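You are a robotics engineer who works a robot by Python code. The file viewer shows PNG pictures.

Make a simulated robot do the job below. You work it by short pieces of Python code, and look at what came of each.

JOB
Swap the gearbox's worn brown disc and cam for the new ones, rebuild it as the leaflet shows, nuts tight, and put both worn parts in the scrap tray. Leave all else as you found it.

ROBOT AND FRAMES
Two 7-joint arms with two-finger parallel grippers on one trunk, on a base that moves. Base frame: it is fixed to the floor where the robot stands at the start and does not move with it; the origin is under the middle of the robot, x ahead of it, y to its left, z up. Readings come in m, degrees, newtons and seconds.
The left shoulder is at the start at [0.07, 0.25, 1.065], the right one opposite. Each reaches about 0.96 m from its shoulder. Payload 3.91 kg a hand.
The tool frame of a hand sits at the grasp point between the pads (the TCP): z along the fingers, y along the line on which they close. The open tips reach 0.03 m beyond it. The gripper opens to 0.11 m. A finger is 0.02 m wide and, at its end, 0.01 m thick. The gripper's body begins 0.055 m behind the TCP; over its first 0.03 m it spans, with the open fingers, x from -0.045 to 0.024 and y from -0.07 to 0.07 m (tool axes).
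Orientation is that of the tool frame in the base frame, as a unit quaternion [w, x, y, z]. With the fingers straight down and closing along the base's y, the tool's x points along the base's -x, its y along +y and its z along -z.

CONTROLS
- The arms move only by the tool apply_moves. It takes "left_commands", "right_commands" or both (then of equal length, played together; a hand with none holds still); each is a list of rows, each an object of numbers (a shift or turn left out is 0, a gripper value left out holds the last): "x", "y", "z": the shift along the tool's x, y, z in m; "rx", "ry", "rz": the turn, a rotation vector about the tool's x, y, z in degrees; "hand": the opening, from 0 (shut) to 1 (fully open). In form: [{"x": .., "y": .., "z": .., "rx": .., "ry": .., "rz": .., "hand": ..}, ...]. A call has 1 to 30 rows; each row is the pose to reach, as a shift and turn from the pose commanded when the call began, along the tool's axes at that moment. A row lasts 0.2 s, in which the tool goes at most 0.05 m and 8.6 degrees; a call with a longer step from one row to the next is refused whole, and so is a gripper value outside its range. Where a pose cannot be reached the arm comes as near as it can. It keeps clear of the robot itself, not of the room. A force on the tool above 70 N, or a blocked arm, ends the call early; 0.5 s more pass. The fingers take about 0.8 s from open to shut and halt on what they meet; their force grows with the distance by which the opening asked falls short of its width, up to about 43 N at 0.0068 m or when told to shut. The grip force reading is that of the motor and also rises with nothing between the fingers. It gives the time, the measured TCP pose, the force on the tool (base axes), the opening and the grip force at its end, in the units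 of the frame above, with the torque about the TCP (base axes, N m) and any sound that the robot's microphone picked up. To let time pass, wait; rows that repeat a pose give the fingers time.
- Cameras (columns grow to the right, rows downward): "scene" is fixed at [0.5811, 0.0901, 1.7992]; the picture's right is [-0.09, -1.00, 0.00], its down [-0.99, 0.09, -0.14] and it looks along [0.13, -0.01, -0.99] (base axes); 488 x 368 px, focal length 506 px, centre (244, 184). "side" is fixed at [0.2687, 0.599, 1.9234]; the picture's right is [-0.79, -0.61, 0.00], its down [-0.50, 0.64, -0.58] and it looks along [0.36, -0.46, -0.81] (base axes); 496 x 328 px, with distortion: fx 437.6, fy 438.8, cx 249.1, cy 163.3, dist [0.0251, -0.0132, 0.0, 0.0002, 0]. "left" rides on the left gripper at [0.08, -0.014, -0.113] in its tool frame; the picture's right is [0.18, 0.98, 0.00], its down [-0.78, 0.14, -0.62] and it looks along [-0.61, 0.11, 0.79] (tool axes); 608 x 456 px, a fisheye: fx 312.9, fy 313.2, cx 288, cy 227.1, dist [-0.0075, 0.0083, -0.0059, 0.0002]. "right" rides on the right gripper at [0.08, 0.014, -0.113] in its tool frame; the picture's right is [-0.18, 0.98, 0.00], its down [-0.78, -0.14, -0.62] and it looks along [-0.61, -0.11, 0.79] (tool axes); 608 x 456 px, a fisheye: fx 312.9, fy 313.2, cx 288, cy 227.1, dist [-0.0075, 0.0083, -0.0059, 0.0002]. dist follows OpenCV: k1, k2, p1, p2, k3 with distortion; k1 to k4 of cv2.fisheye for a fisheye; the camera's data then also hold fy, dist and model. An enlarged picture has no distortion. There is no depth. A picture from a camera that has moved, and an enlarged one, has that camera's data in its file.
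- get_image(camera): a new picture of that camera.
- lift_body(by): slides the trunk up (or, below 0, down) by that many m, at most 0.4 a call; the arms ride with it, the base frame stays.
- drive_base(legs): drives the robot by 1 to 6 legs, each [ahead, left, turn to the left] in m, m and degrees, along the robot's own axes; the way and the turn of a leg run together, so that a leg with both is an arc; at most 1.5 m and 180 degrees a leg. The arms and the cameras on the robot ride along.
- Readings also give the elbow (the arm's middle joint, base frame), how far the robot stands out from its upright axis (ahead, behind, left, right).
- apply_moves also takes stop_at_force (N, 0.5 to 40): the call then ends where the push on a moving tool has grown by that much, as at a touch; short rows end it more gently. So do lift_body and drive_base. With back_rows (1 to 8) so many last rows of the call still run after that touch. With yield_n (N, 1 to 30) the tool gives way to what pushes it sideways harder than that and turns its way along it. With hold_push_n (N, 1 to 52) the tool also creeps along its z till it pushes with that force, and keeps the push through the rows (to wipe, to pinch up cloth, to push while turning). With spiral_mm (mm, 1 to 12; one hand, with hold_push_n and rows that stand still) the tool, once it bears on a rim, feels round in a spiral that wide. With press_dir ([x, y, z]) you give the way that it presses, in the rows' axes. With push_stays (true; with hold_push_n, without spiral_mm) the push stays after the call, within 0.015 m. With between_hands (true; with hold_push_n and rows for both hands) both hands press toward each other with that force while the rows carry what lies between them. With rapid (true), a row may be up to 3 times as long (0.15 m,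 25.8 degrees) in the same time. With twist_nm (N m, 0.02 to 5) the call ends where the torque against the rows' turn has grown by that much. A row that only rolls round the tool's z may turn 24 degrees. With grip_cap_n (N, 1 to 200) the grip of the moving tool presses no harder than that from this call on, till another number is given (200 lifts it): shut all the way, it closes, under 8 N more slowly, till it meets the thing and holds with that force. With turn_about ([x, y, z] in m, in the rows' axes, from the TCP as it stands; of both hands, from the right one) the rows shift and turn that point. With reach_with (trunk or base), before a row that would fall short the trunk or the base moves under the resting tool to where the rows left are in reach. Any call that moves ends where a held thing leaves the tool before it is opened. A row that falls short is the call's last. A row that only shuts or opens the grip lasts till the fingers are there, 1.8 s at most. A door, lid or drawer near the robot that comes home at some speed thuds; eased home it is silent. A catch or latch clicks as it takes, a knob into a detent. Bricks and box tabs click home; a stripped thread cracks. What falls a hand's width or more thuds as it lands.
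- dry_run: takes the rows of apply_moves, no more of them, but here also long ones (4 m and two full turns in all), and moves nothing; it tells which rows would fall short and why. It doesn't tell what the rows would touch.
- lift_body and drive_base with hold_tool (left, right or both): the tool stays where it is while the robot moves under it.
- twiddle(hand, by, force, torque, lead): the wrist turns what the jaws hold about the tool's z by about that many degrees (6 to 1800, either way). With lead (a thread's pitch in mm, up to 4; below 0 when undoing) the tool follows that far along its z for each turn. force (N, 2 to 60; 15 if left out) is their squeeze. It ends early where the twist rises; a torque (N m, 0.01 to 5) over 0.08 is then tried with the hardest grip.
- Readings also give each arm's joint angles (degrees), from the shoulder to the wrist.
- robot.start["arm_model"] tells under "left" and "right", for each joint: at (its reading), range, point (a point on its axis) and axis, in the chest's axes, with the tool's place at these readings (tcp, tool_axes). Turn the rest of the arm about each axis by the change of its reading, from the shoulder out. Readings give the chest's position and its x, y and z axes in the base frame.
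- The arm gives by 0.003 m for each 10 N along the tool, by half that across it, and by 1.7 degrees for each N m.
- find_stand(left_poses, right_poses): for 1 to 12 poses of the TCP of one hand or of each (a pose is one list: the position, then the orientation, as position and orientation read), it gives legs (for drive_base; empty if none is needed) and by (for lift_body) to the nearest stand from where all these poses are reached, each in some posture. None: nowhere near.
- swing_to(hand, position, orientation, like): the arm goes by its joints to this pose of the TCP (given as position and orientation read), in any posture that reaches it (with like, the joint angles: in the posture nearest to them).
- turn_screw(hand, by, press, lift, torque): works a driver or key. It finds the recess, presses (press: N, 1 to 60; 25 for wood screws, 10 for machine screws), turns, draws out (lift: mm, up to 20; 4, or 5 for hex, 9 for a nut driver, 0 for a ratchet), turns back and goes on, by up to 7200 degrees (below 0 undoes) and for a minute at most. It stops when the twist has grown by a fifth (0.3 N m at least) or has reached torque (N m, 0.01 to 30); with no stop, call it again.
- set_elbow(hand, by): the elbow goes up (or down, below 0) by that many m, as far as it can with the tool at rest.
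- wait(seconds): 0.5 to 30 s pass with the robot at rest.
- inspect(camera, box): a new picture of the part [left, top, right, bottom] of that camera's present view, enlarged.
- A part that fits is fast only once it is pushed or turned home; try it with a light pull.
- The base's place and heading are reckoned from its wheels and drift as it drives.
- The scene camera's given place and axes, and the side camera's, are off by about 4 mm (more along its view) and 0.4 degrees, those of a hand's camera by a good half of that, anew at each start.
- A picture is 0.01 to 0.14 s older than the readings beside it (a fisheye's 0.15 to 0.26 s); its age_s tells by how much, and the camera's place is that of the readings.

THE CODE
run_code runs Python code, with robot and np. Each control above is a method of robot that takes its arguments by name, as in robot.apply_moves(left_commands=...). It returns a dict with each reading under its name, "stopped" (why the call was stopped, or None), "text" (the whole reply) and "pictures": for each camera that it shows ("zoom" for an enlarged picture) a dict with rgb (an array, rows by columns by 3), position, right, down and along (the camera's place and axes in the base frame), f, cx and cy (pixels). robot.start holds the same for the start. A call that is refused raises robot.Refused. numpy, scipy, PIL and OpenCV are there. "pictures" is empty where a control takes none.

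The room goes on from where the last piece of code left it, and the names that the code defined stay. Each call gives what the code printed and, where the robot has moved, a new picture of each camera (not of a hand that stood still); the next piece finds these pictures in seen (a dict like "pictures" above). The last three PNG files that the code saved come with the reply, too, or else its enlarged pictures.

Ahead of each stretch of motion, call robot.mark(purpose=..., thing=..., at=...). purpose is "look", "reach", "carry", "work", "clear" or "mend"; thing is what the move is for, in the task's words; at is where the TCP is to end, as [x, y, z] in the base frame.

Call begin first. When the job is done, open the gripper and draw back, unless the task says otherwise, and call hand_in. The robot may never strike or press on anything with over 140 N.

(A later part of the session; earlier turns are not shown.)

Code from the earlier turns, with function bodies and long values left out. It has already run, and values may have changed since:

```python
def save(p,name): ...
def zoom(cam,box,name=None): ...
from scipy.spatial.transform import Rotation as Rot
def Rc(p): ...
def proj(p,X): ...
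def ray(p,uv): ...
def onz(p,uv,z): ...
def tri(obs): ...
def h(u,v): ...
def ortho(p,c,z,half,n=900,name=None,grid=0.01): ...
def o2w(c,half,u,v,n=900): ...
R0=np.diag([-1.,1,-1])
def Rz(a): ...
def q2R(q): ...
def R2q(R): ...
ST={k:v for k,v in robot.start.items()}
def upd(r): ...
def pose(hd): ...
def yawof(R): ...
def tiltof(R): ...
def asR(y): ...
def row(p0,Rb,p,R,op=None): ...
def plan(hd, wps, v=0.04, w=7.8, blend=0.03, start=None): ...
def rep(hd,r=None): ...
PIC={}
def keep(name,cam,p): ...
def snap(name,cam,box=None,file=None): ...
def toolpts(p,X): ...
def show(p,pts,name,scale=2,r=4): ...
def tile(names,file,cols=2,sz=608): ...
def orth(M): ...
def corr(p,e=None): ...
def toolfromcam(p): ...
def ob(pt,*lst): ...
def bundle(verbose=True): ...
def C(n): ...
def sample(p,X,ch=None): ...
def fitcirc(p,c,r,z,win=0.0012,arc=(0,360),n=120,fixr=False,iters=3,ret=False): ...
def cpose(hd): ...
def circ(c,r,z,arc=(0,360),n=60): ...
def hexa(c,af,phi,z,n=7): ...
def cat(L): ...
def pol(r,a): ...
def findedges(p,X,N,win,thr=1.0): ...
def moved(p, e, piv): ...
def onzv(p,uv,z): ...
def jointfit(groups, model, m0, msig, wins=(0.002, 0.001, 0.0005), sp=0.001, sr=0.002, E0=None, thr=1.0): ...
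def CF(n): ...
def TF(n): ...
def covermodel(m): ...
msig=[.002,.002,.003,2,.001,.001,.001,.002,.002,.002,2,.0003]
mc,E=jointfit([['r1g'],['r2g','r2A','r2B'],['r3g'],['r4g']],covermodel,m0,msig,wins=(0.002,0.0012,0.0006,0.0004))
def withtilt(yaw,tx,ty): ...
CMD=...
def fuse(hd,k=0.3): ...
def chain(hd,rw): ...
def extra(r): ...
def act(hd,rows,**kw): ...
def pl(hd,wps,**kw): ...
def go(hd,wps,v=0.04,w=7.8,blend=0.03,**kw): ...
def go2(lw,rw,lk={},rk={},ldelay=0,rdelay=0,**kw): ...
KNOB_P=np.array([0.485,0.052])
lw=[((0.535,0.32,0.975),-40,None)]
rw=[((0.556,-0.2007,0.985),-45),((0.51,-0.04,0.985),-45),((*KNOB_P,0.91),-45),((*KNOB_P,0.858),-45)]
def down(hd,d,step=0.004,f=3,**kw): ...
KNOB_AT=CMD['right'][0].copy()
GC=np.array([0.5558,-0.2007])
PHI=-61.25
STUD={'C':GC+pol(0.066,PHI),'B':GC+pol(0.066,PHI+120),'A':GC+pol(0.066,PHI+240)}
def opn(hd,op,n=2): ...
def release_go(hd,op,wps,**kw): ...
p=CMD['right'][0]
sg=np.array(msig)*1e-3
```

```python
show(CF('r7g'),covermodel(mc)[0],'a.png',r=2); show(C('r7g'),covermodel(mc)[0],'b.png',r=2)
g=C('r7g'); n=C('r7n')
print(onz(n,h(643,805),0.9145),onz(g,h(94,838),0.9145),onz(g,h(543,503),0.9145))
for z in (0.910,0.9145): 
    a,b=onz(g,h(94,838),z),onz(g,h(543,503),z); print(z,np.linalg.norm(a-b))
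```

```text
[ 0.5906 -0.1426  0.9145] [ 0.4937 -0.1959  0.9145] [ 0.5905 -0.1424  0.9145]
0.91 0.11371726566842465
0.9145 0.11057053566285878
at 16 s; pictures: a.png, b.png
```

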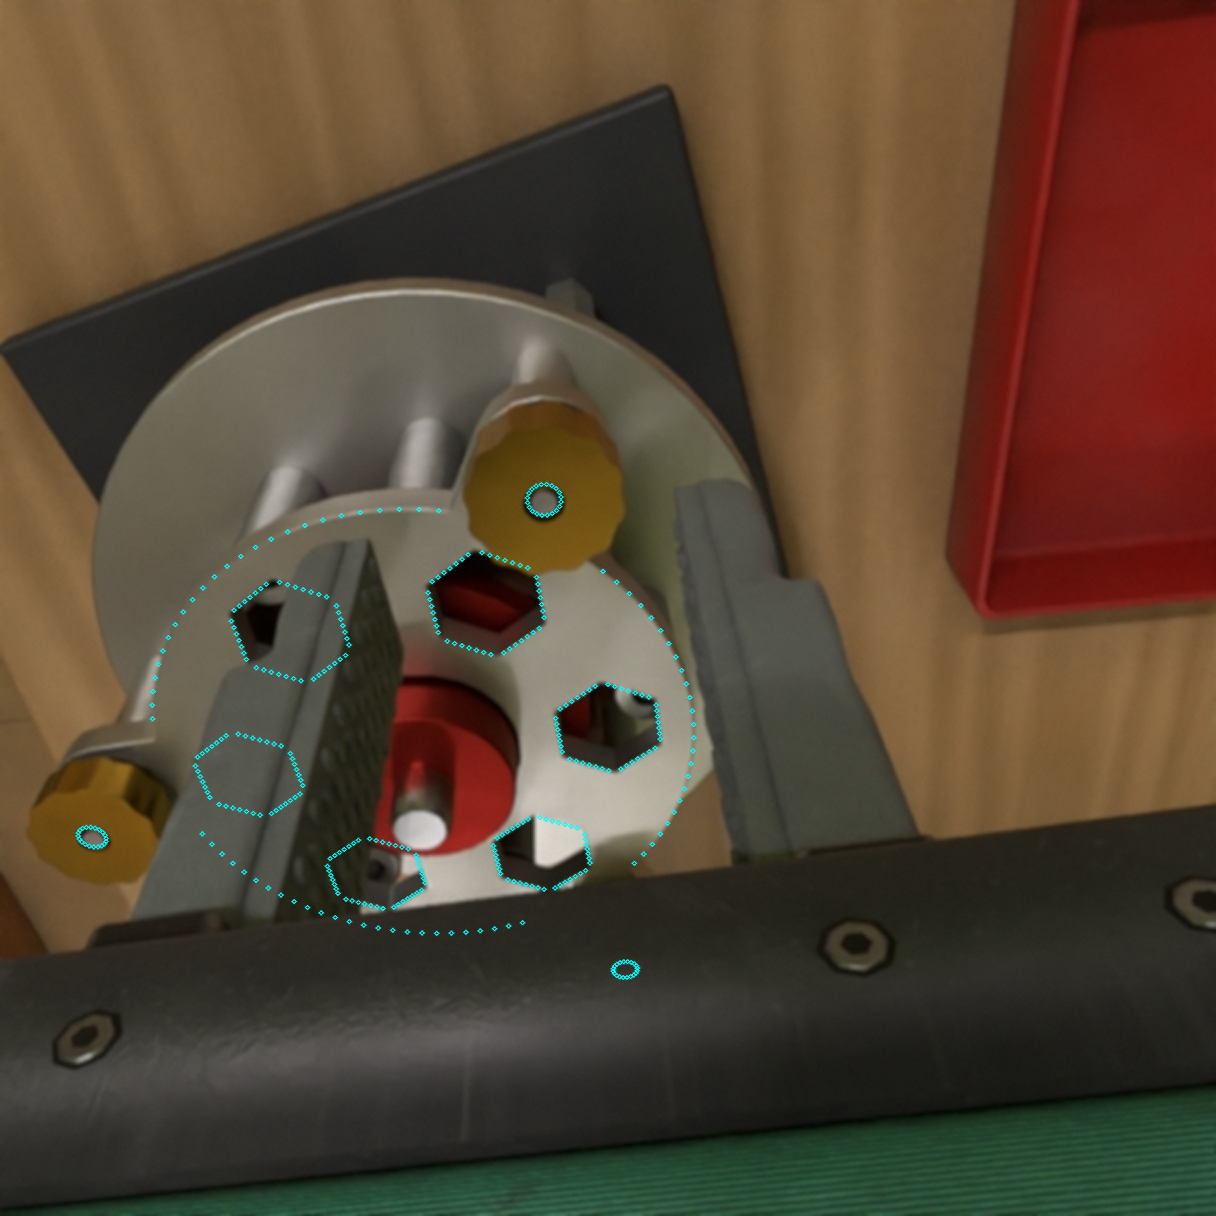

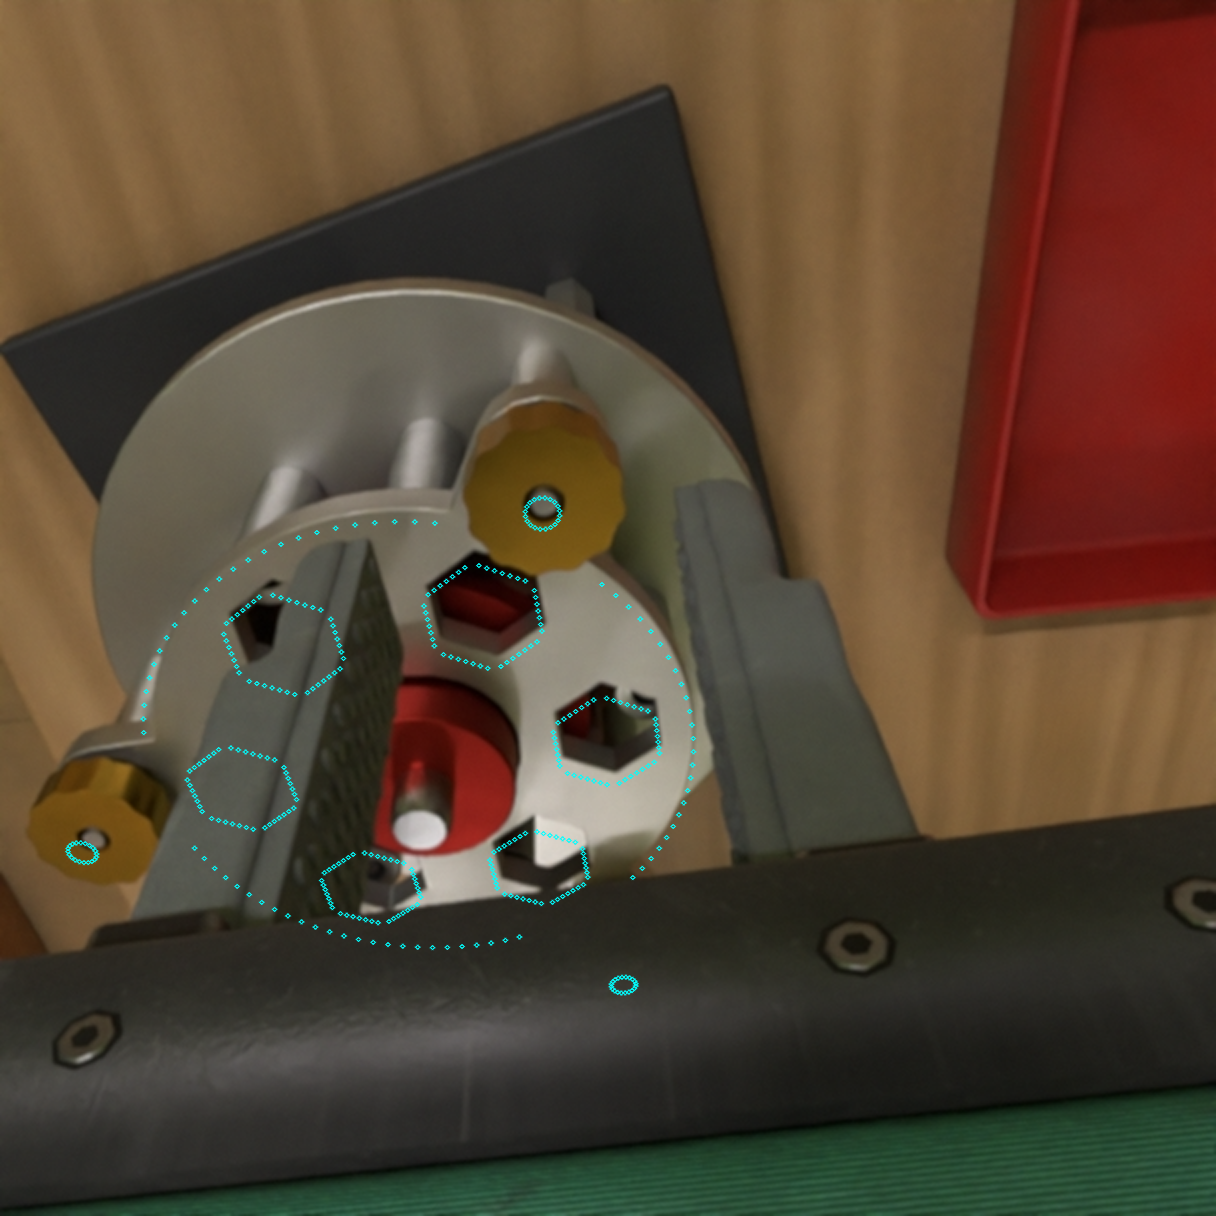

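```python
print(PIC['r7g']['age_s'],PIC['r7g']['position'])
snap('r7g2','right',[160,60,440,340]); print(PIC['r7g2']['age_s'],PIC['r7g2']['position'])
_=jointfit([['r7g2']],covermodel,mc,sg,wins=(0.003,0.0015,0.0006,0.0004))
upd(robot.wait(seconds=0.5)); rep('right')
snap('r7g3','right',[160,60,440,340]); print(PIC['r7g3']['age_s'],PIC['r7g3']['position'])
_=jointfit([['r7g3']],covermodel,mc,sg,wins=(0.003,0.0015,0.0006,0.0004))
print(ST['chest position'],ST['chest axes'],ST['robot x, y, heading'])
snap('d7','side',[300,85,390,175],'a.png');
```

```text
0.227 [ 0.602  -0.0626  1.0764]
0.227 [ 0.602  -0.0626  1.0764]
r7g2 fit [ 0.588  -0.1437  0.9674] -90.09 [ 0.24 -0.26] | cam-fit [ 0.41  0.24 -4.16] [-0.06 -0.05  0.1 ] | read-fit [-0.18 -0.83 -5.03] n [283]
r t=16.5 p=[ 0.5877 -0.1444  0.9625] yaw=-90.16 tilt=[ 0.4  -0.41] F=[0.0, -0.4, -0.3] T=[-0.01, 0.02, -0.01] op=0.0408 g=0.0 stop=None
0.205 [ 0.6018 -0.0624  1.0764]
r7g3 fit [ 0.5877 -0.1428  0.9641] -89.99 [ 0.2  -0.38] | cam-fit [ 0.63 -0.5  -0.82] [ 0.03 -0.12  0.04] | read-fit [ 0.03 -1.59 -1.63] n [260]
[0.0041, 0.0003, 1.0661] [[1.0, -0.0001, -0.004], [0.0001, 1.0, -0.0006], [0.004, 0.0006, 1.0]] [0.0, 0.0008, -0.1]
at 17 s; pictures: scene, side, a.png
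```

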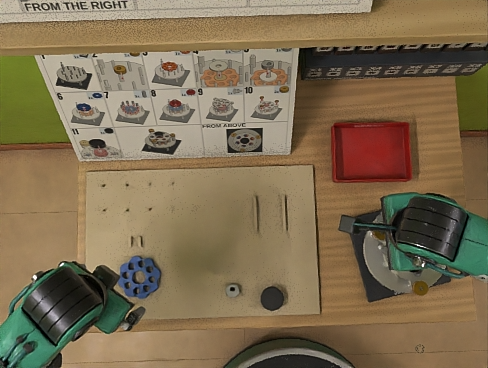

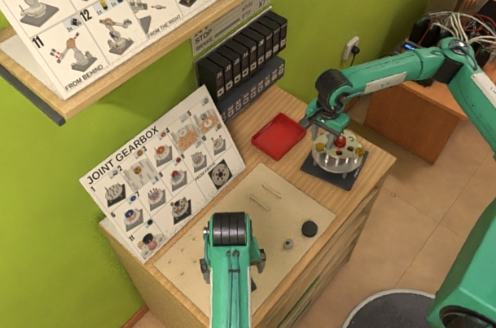

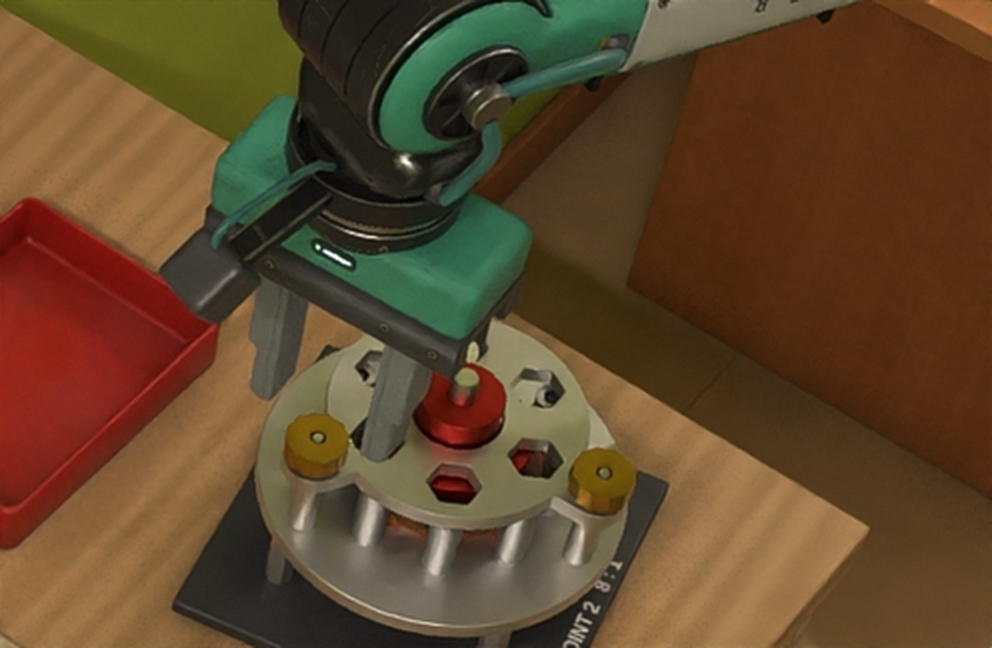

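```python
def fuse(hd,k=0.3):
    p,R=cpose(hd); p2,R2=pose(hd); m=(p+p2)/2; d=m-CMD[hd][0]
    dr=(Rot.from_matrix(R@CMD[hd][1].T).as_rotvec()+Rot.from_matrix(R2@CMD[hd][1].T).as_rotvec())/2
    CMD[hd][0]=CMD[hd][0]+k*d
    kr=1.0 if np.degrees(np.linalg.norm(dr))>1.5 else 0.35
    CMD[hd][1]=Rot.from_rotvec(dr*kr).as_matrix()@CMD[hd][1]
    print(f'   est {CMD[hd][0]} meas-chain mm {np.round(d*1000,1)} deg {np.round(np.degrees(dr),2)}'); return d,dr
def settle(): upd(robot.wait(seconds=0.5))
CMD['right']=[np.array([0.5879,-0.1430,0.9635]),withtilt(-90.08,0.25,-0.3)]
robot.mark(purpose='reach',thing='first nut',at=[*STUD['B'],0.9345])
go('right',[((*STUD['B'],0.95),-90,0.037),((*STUD['B'],0.9345),-90,0.036)],v=0.012,blend=0.008)
settle()
snap('r8g','right',[160,60,440,340],'a.png'); snap('r8n','right',[225,120,345,240],'b.png')
_=jointfit([['r8g','r8n']],covermodel,mc,sg,wins=(0.002,0.001,0.0005))
def intool(n,uv,zt):
    # point of the picture on the plane z=zt of the tool frame
    c=C(n); tp,tR=toolfromcam(PIC[n]); o=tR.T@(c['position']-tp); d=ray(c,uv)@tR
    return np.squeeze(o+d*((zt-o[2])/d[:,2])[:,None])
def toolcam(n):
    # the picture's camera in the tool frame turned fingers-down (x=-tool x, z=-tool z)
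    c=C(n); tp,tR=toolfromcam(PIC[n]); M=R0@tR.T; q=dict(c); q['position']=M@(c['position']-tp)
    for k in('right','down','along'): q[k]=M@c[k]
    return q
t=toolcam('r8n'); print(fitcirc(t,(0,0),0.0127,-0.020,win=0.002))
```

```text
r t=17.6 p=[ 0.5897 -0.1455  0.9347] yaw=-90.16 tilt=[-0.16  0.16] F=[-0.6, 0.4, 0.9] T=[-0.01, 0.03, 0.0] op=0.0367 g=0.1 stop=None
   est [ 0.5899 -0.1445  0.9344] meas-chain mm [-0.4 -0.8 -0.4] deg [ 0.18  0.21 -0.18]
r8g fit [ 0.5904 -0.145   0.9357] -90.03 [-0.29  0.43] | cam-fit [-0.78  0.51 -2.19] [-0.23 -0.06 -0.15] | read-fit [-0.67 -0.32 -0.98] n [214, 68]
(array([-0.0003, -0.0004]), 0.01255514849282061, 0.2702077189856893)
at 18 s; pictures: scene, right, side, a.png, b.png
```

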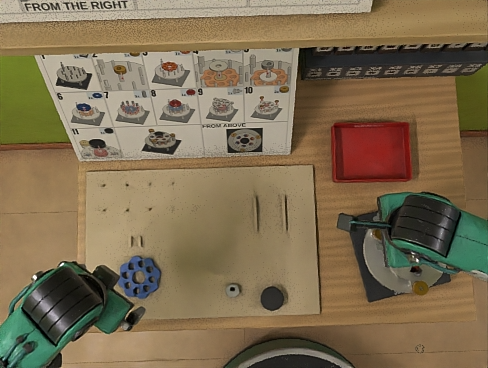

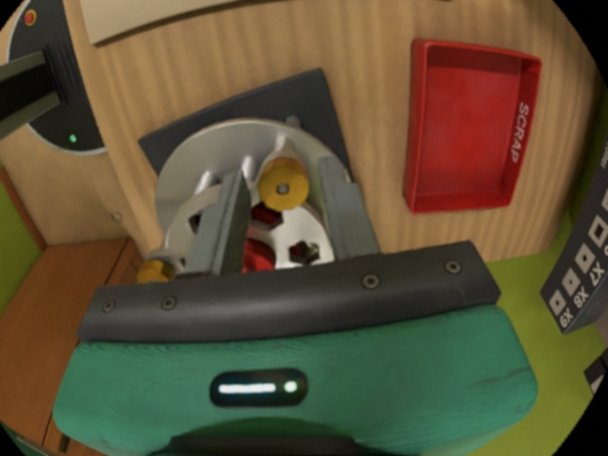

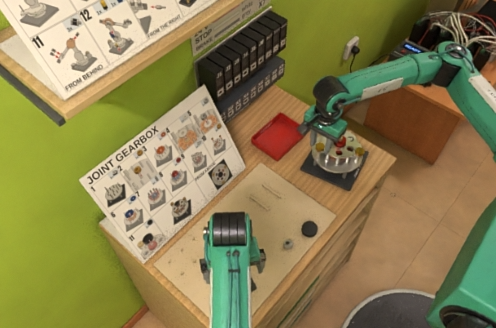

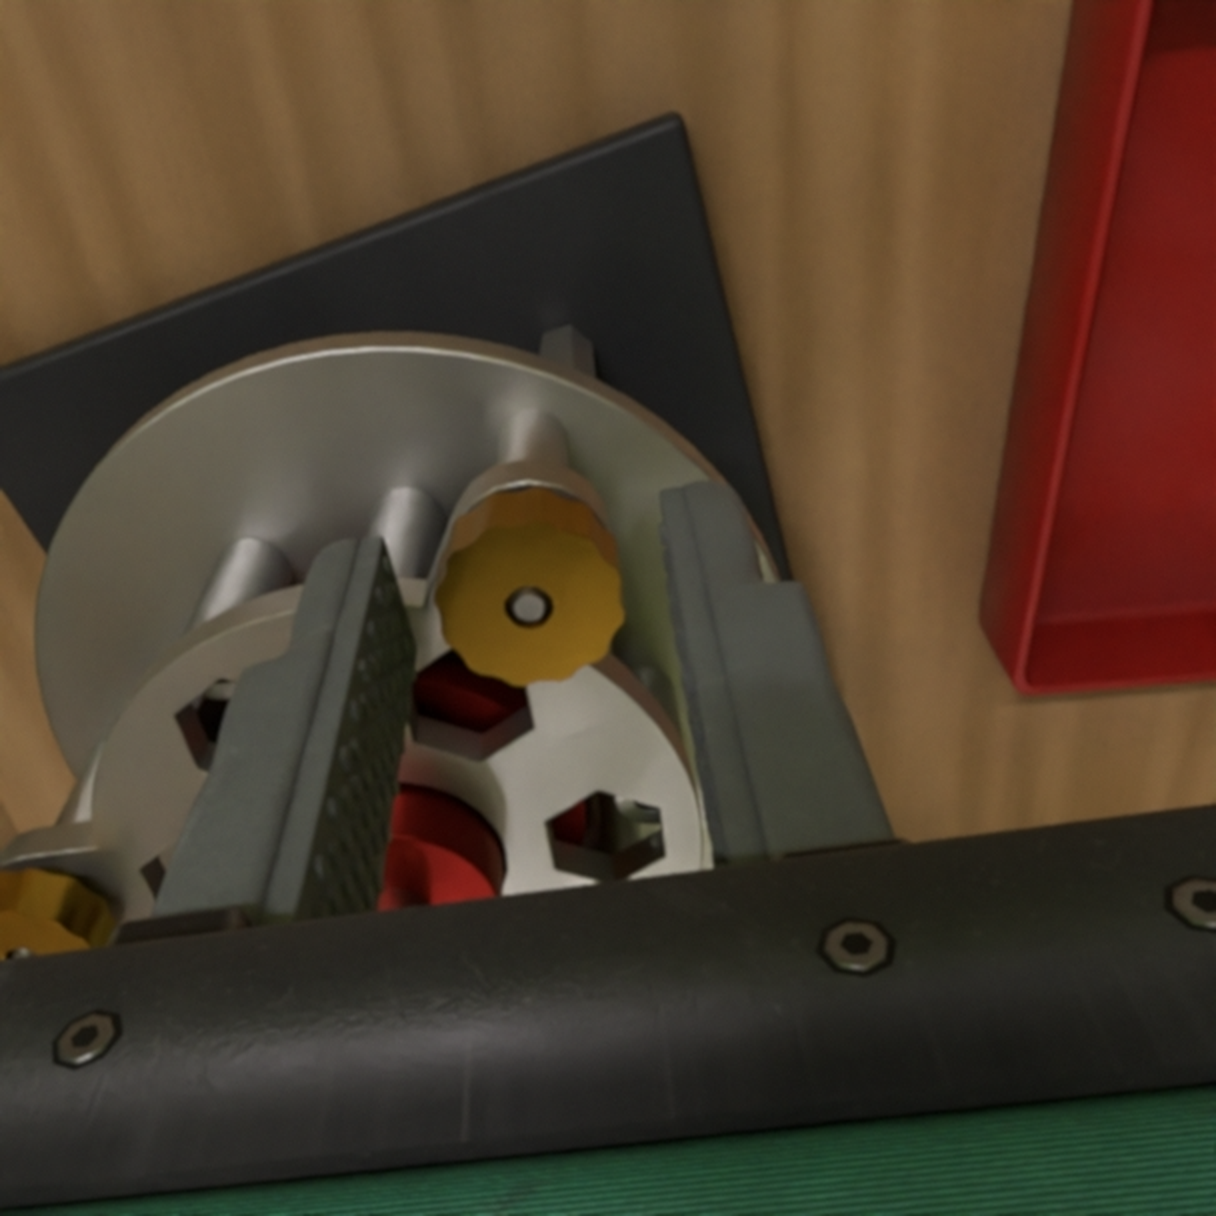

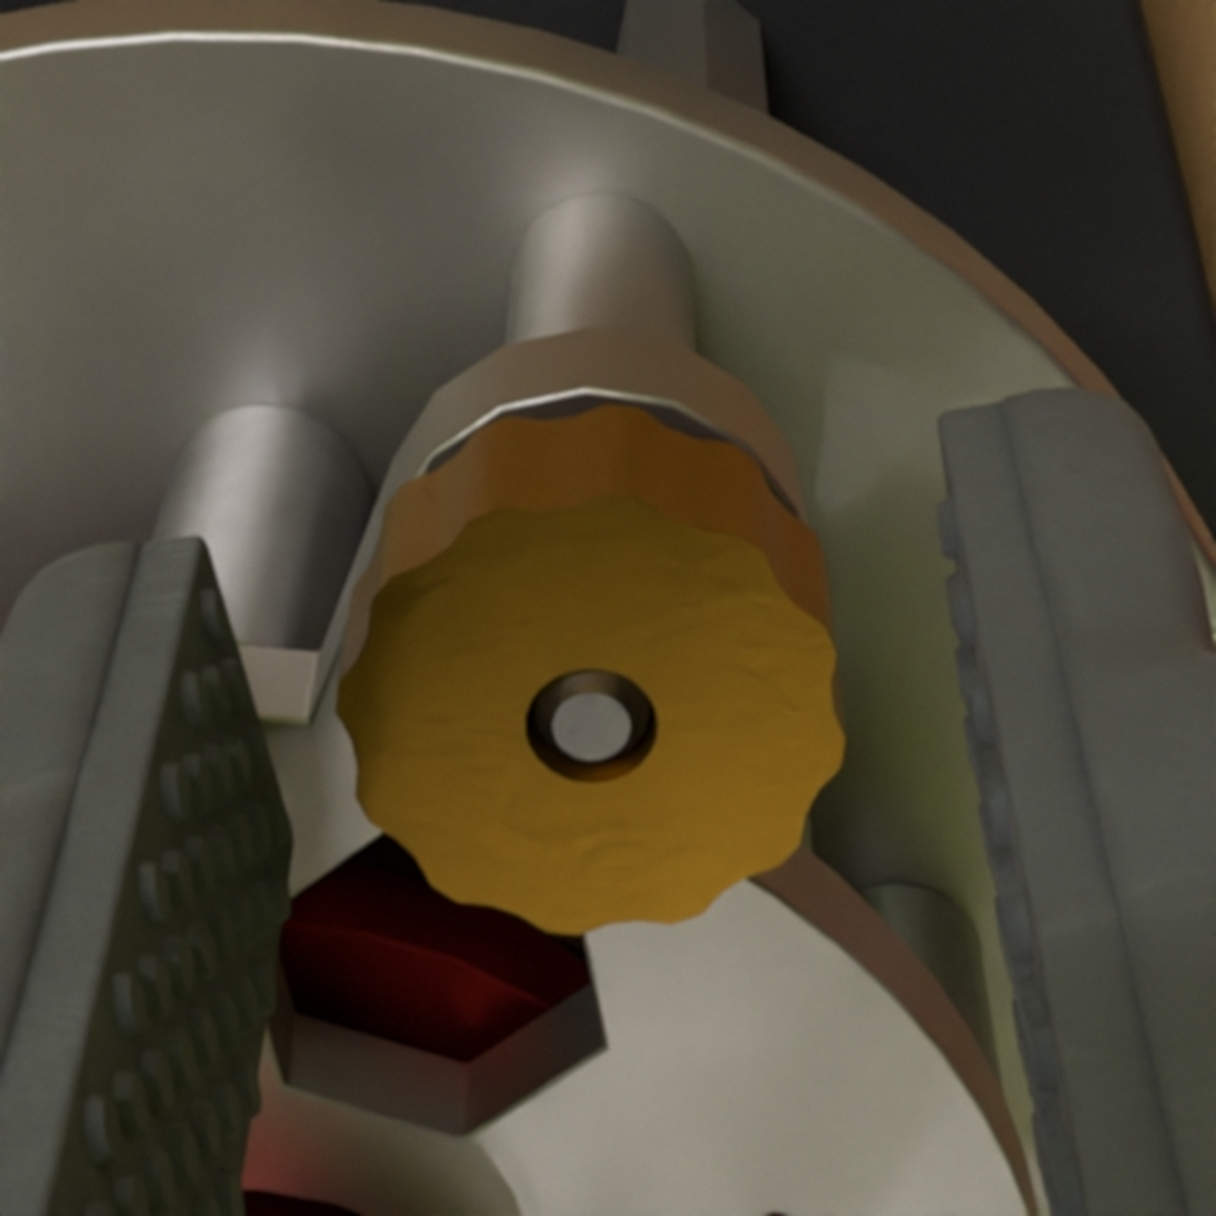

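```python
def resync(hd):
    p,R=cpose(hd); p2,R2=pose(hd); CMD[hd]=[(p+p2)/2,orth((R+R2)/2)]; print('   est',CMD[hd][0],f'{yawof(CMD[hd][1]):.2f}',np.round(tiltof(CMD[hd][1]),2))
robot.mark(purpose='work',thing='unscrew the first nut',at=[*STUD['B'],0.94])
r=upd(robot.twiddle(hand='right',by=-1800,force=25,torque=0.8,lead=-1.0)); rep('right'); extra(r); resync('right'); print(ST['right_joint angles'])
snap('r9n','right',[225,120,345,240],'a.png'); snap('d9','side',[300,100,380,180],'b.png');
```

```text
r t=87.4 p=[ 0.5897 -0.1454  0.9364] yaw=30.38 tilt=[-0.71 -0.43] F=[-0.5, -0.5, -0.1] T=[0.03, -0.02, 0.02] op=0.0384 g=0.1 stop=None
  > fingers rolled: -1020.0
  > strokes: 7
   est [ 0.5893 -0.145   0.9364] 30.40 [-0.68 -0.44]
[85.0, 34.5, -75.8, 99.0, -92.2, 102.5, -146.7]
at 87 s; pictures: scene, right, side, a.png, b.png
```

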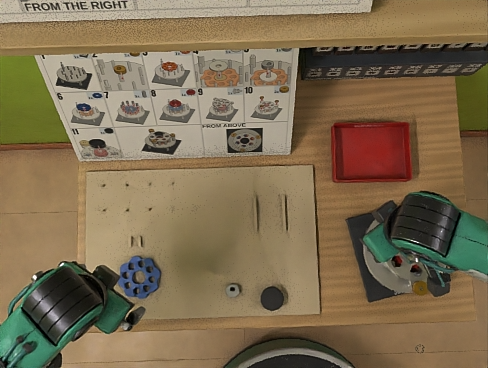

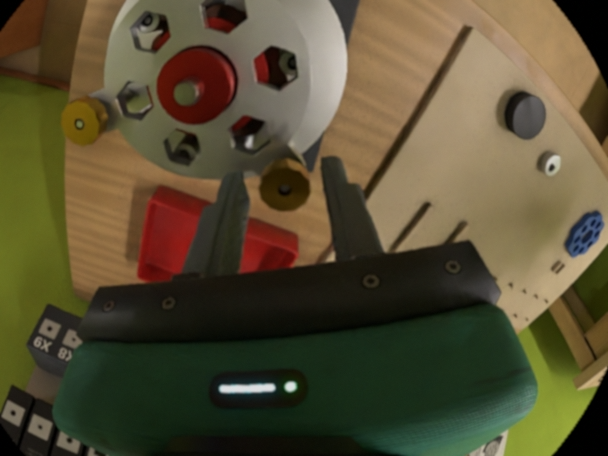

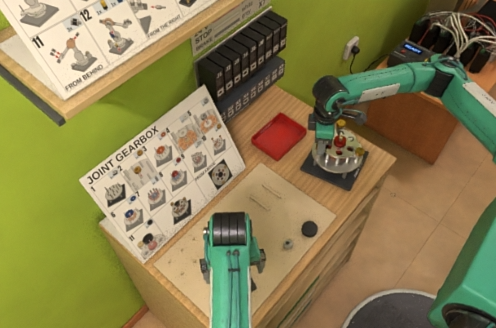

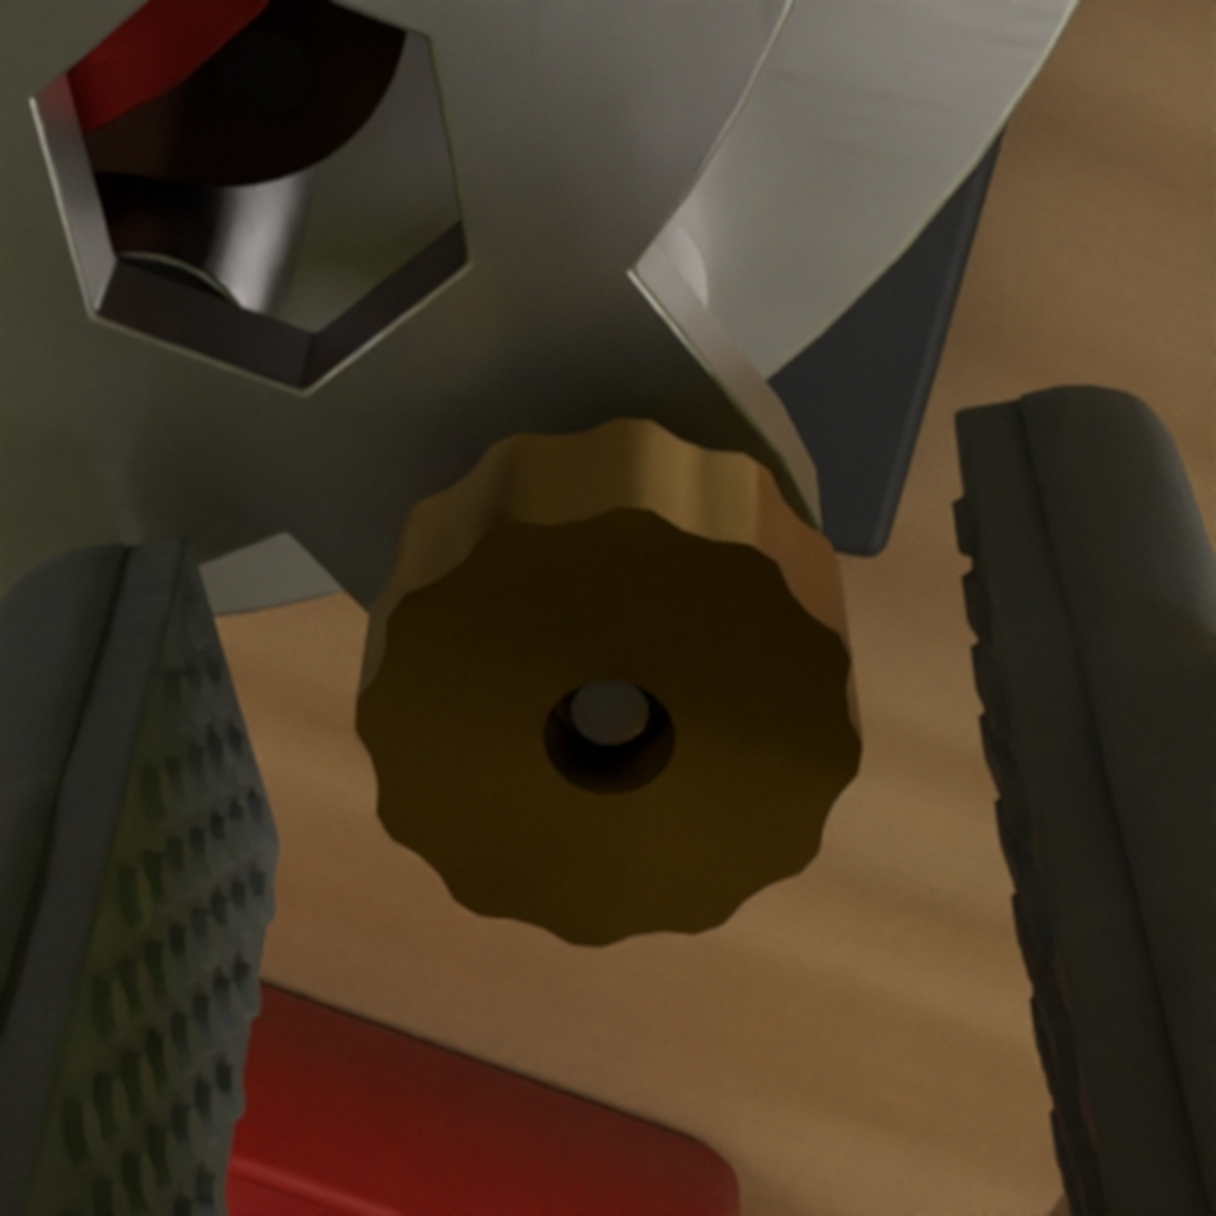

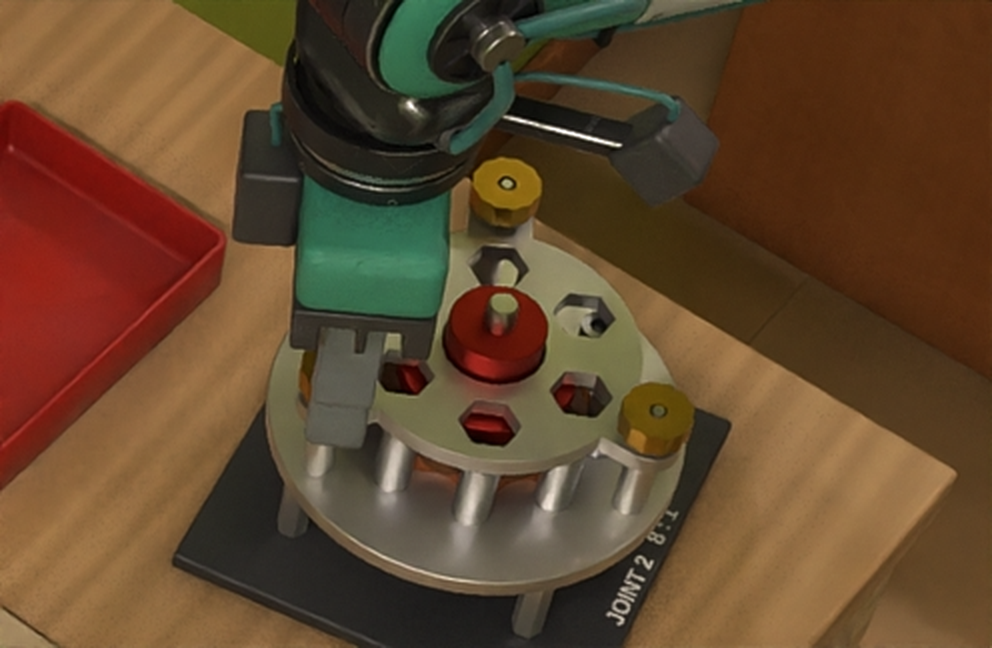

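```python
import time
t0=time.time()
snap('r9g','right',[50,0,350,200])
r=upd(robot.twiddle(hand='right',by=-1800,force=15,lead=-1.0)); rep('right'); extra(r); resync('right'); print(ST['right_joint angles'],time.time()-t0)
snap('r10n','right',[225,120,345,240],'a.png'); snap('d10','side',[300,100,380,180],'b.png');
```

```text
r t=129.0 p=[ 0.5904 -0.1455  0.9445] yaw=30.49 tilt=[-0.49 -0.37] F=[0.2, -0.4, 0.1] T=[0.01, 0.0, 0.02] op=0.0237 g=12.7 stop=it has come off its thread and is still held
  > fingers rolled: -540.0
  > strokes: 4
  > stopped: it has come off its thread and is still held
   est [ 0.5904 -0.1448  0.9441] 30.49 [-0.53 -0.44]
[87.2, 34.6, -77.1, 98.8, -90.6, 102.0, -146.7] 70.54401326179504
at 129 s; pictures: scene, right, side, a.png, b.png
```

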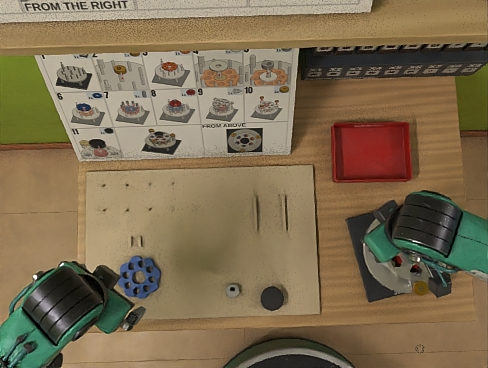

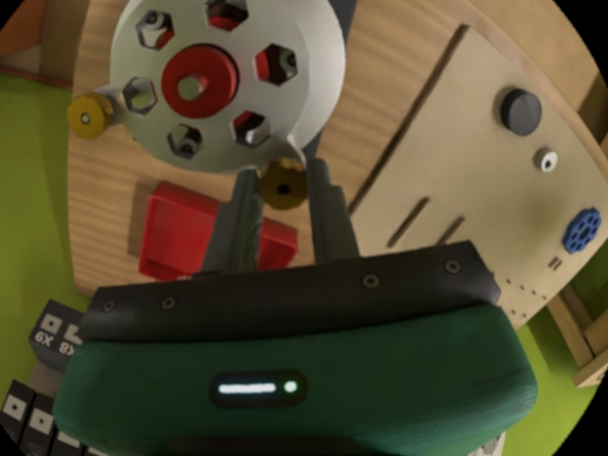

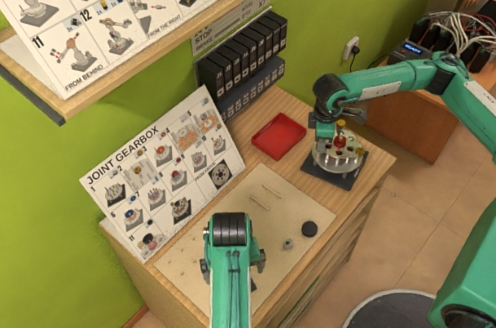

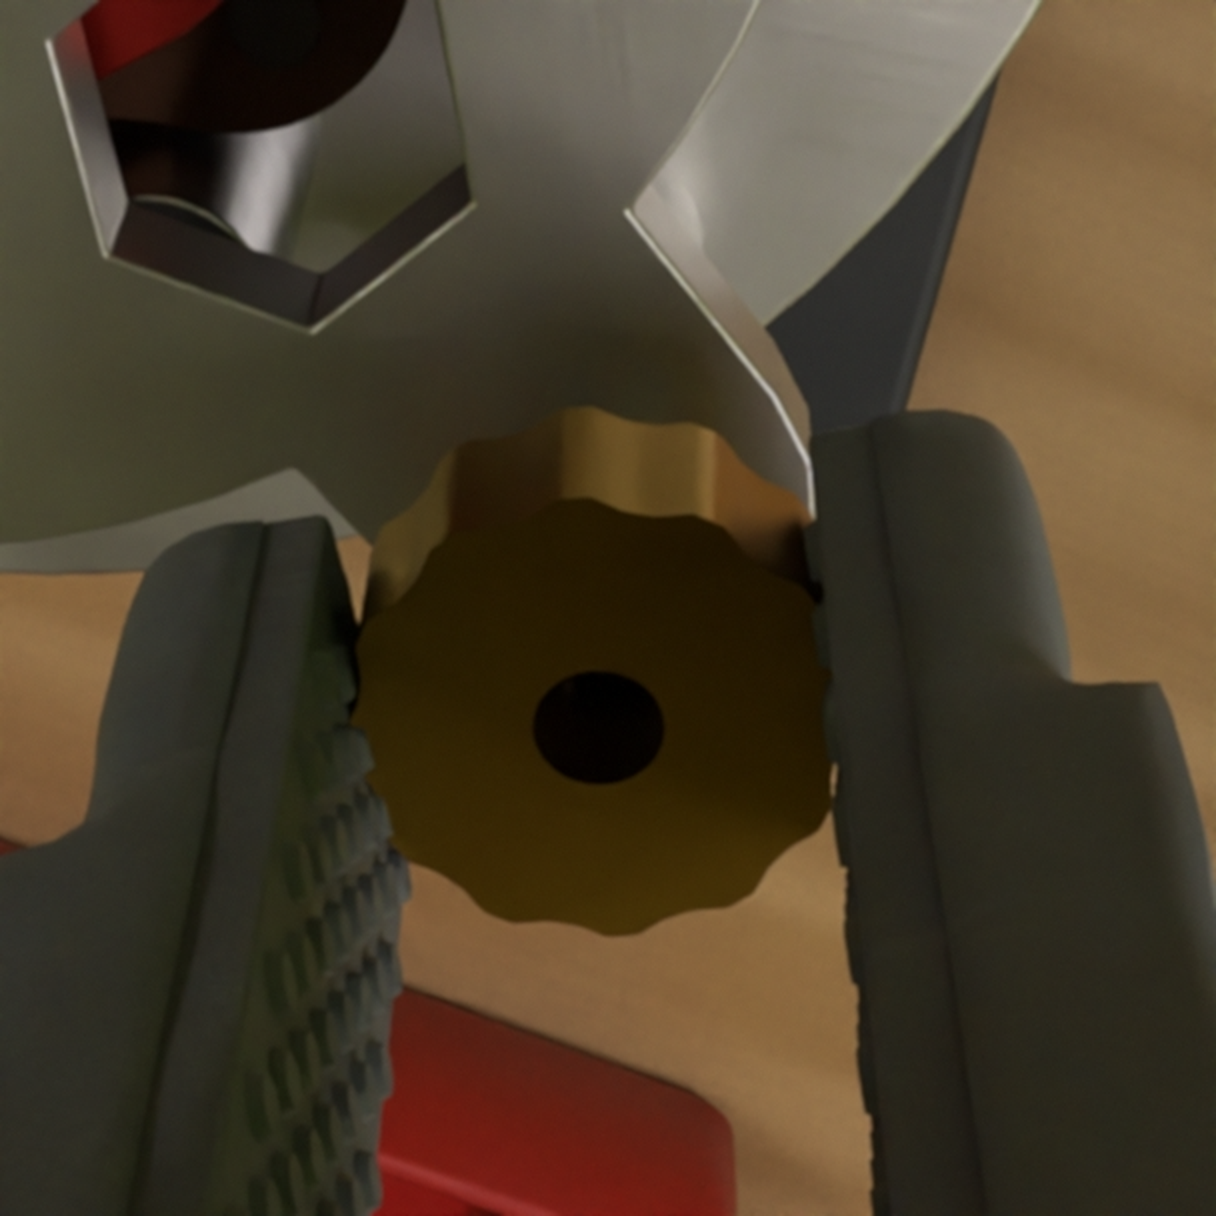

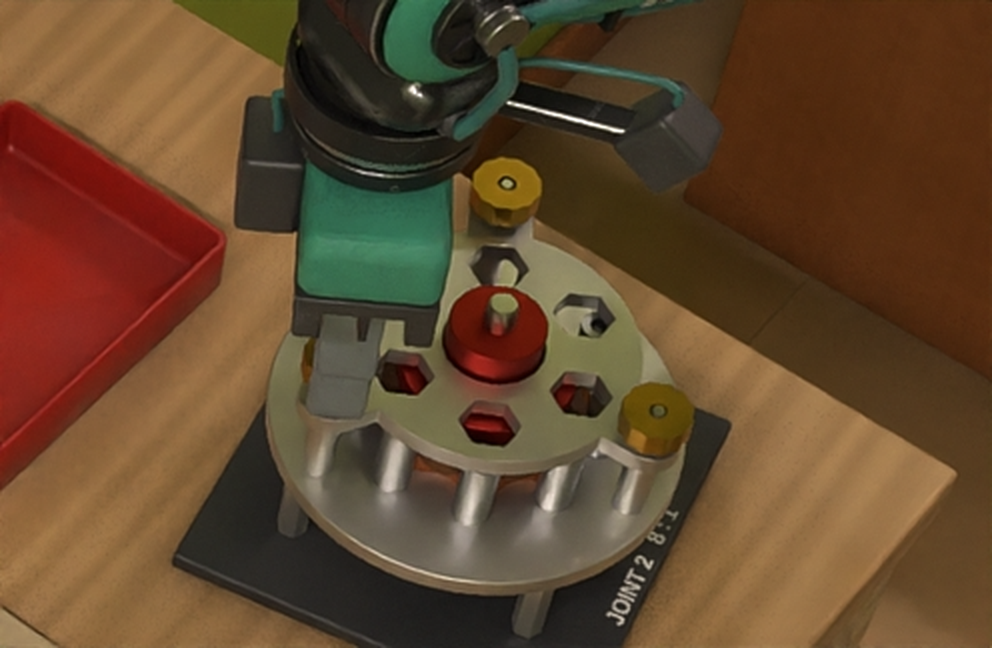

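```python
snap('r10g','right',[50,0,350,200])
NUTP={'B':np.array([0.548,-0.014]),'C':np.array([0.511,-0.012]),'A':np.array([0.474,-0.010])}
NUT_AT={}
def park_nut(k):
    p,R=CMD['right']; y=yawof(R); q=NUTP[k]
    robot.mark(purpose='carry',thing='nut to the mat',at=[*q,0.838])
    mid=np.array([q[0]*0.8+p[0]*0.2,-0.05])
    go('right',[((p[0],p[1],0.98),y),((*mid,0.975),y*0.2),((*q,0.90),0),((*q,0.848),0)],blend=0.025)
    down('right',0.014,step=0.003,f=2.5)
    NUT_AT[k]=CMD['right'][0].copy()
park_nut('B')
snap('r11n','right',[225,120,345,240],'a.png');
```

```text
r t=131.3 p=[ 0.5488 -0.0134  0.8467] yaw=0.34 tilt=[-0.    0.11] F=[-0.9, -0.4, -0.7] T=[-0.01, 0.02, -0.01] op=0.0232 g=28.7 stop=None
   est [ 0.5481 -0.0137  0.8476] meas-chain mm [ 0.3  1.  -1.3] deg [ 0.13 -0.01  0.3 ]
r t=132.6 p=[ 0.5475 -0.0141  0.8421] yaw=0.34 tilt=[0.11 0.23] F=[-0.3, -0.4, -0.2] T=[0.02, 0.03, 0.01] op=0.0232 g=29.1 stop=stopped in row 4 (right hand): the force on the tool changed by as much as was asked; the commanded pose now lies on the row's line, as far along as the tool got
  > stopped in row 4 (right hand): the force on the tool changed by as much as was asked; the commanded pose now lies on the row's line, as far along as the tool got
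   est [ 0.5482 -0.0142  0.842 ] meas-chain mm [ 0.2 -0.5  8.4] deg [ 0.13 -0.05  0.24]
at 133 s; pictures: scene, right, side, a.png
```

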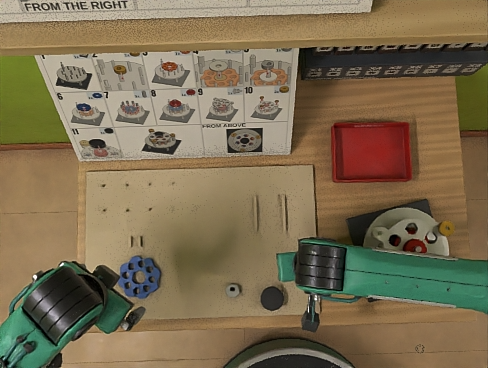

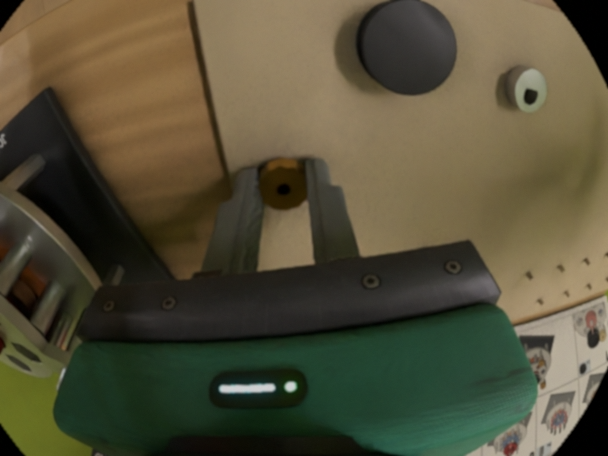

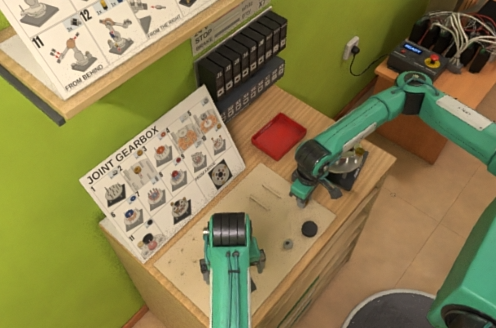

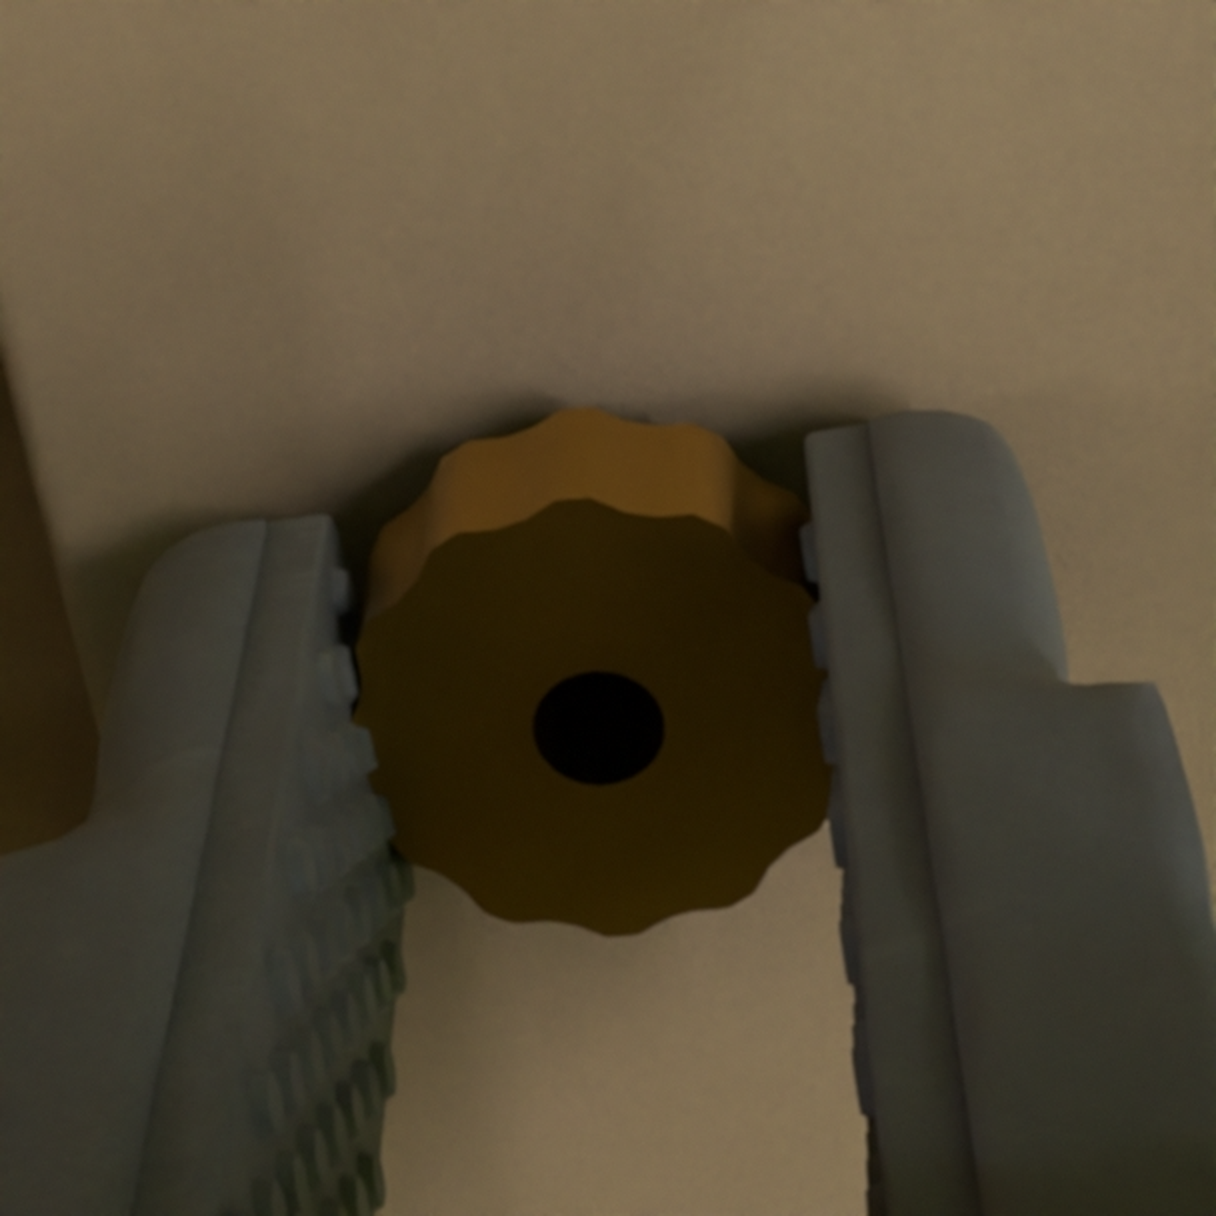

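```python
def to_nut(k,yaw,thing):
    p,R=CMD['right']; y=yawof(R); q=STUD[k]
    robot.mark(purpose='clear',thing='nut on the mat',at=[p[0],p[1],0.88])
    act('right',[dict(hand=0.034/0.11)])
    robot.mark(purpose='reach',thing=thing,at=[*q,0.935])
    go('right',[((p[0],p[1],0.90),y,0.034),((0.8*p[0]+0.2*q[0],-0.06,0.98),y*0.7+yaw*0.3,0.036),((*q,0.98),yaw,0.037),((*q,0.953),yaw,0.037)],blend=0.025)
    settle()
def coverfit(tag,box=[150,20,450,320],nbox=[235,110,335,210]):
    snap(tag+'g','right',box,'a.png'); snap(tag+'n','right',nbox,'b.png')
    jointfit([[tag+'g',tag+'n']],covermodel,mc,sg,wins=(0.003,0.0015,0.0006,0.0004))
    show(CF(tag+'g'),covermodel(mc)[0],'a.png',r=2)
to_nut('C',-120,'second nut')
coverfit('r12')
t=toolcam('r12n'); print(fitcirc(t,(0,0),0.0127,0.9145-CMD['right'][0][2],win=0.003))
```

```text
r t=133.1 p=[ 0.5496 -0.0146  0.8427] yaw=-0.11 tilt=[0.   0.11] F=[-0.9, -0.7, 0.7] T=[0.0, -0.02, 0.01] op=0.0342 g=0.1 stop=None
   est [ 0.5485 -0.0144  0.8422] meas-chain mm [ 0.9 -0.8  0.7] deg [ 0.    0.05 -0.34]
r t=137.6 p=[ 0.5889 -0.2588  0.9527] yaw=-120.10 tilt=[ 0.23 -0.4 ] F=[0.4, 0.5, 0.1] T=[0.01, -0.02, 0.05] op=0.0361 g=0.0 stop=None
   est [ 0.5877 -0.2585  0.9533] meas-chain mm [0.4 0.3 0.9] deg [-0.29 -0.2  -0.08]
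r12g fit [ 0.5876 -0.2575  0.9557] -120.08 [ 0.16 -0.05] | cam-fit [-0.52 -0.15 -0.84] [-0.13  0.05  0.06] | read-fit [ 1.38 -1.26 -3.23] n [262, 52]
(array([-0.0001,  0.0003]), 0.012450060252634846, 0.2678247285264222)
at 138 s; pictures: scene, right, side, b.png, a.png
```

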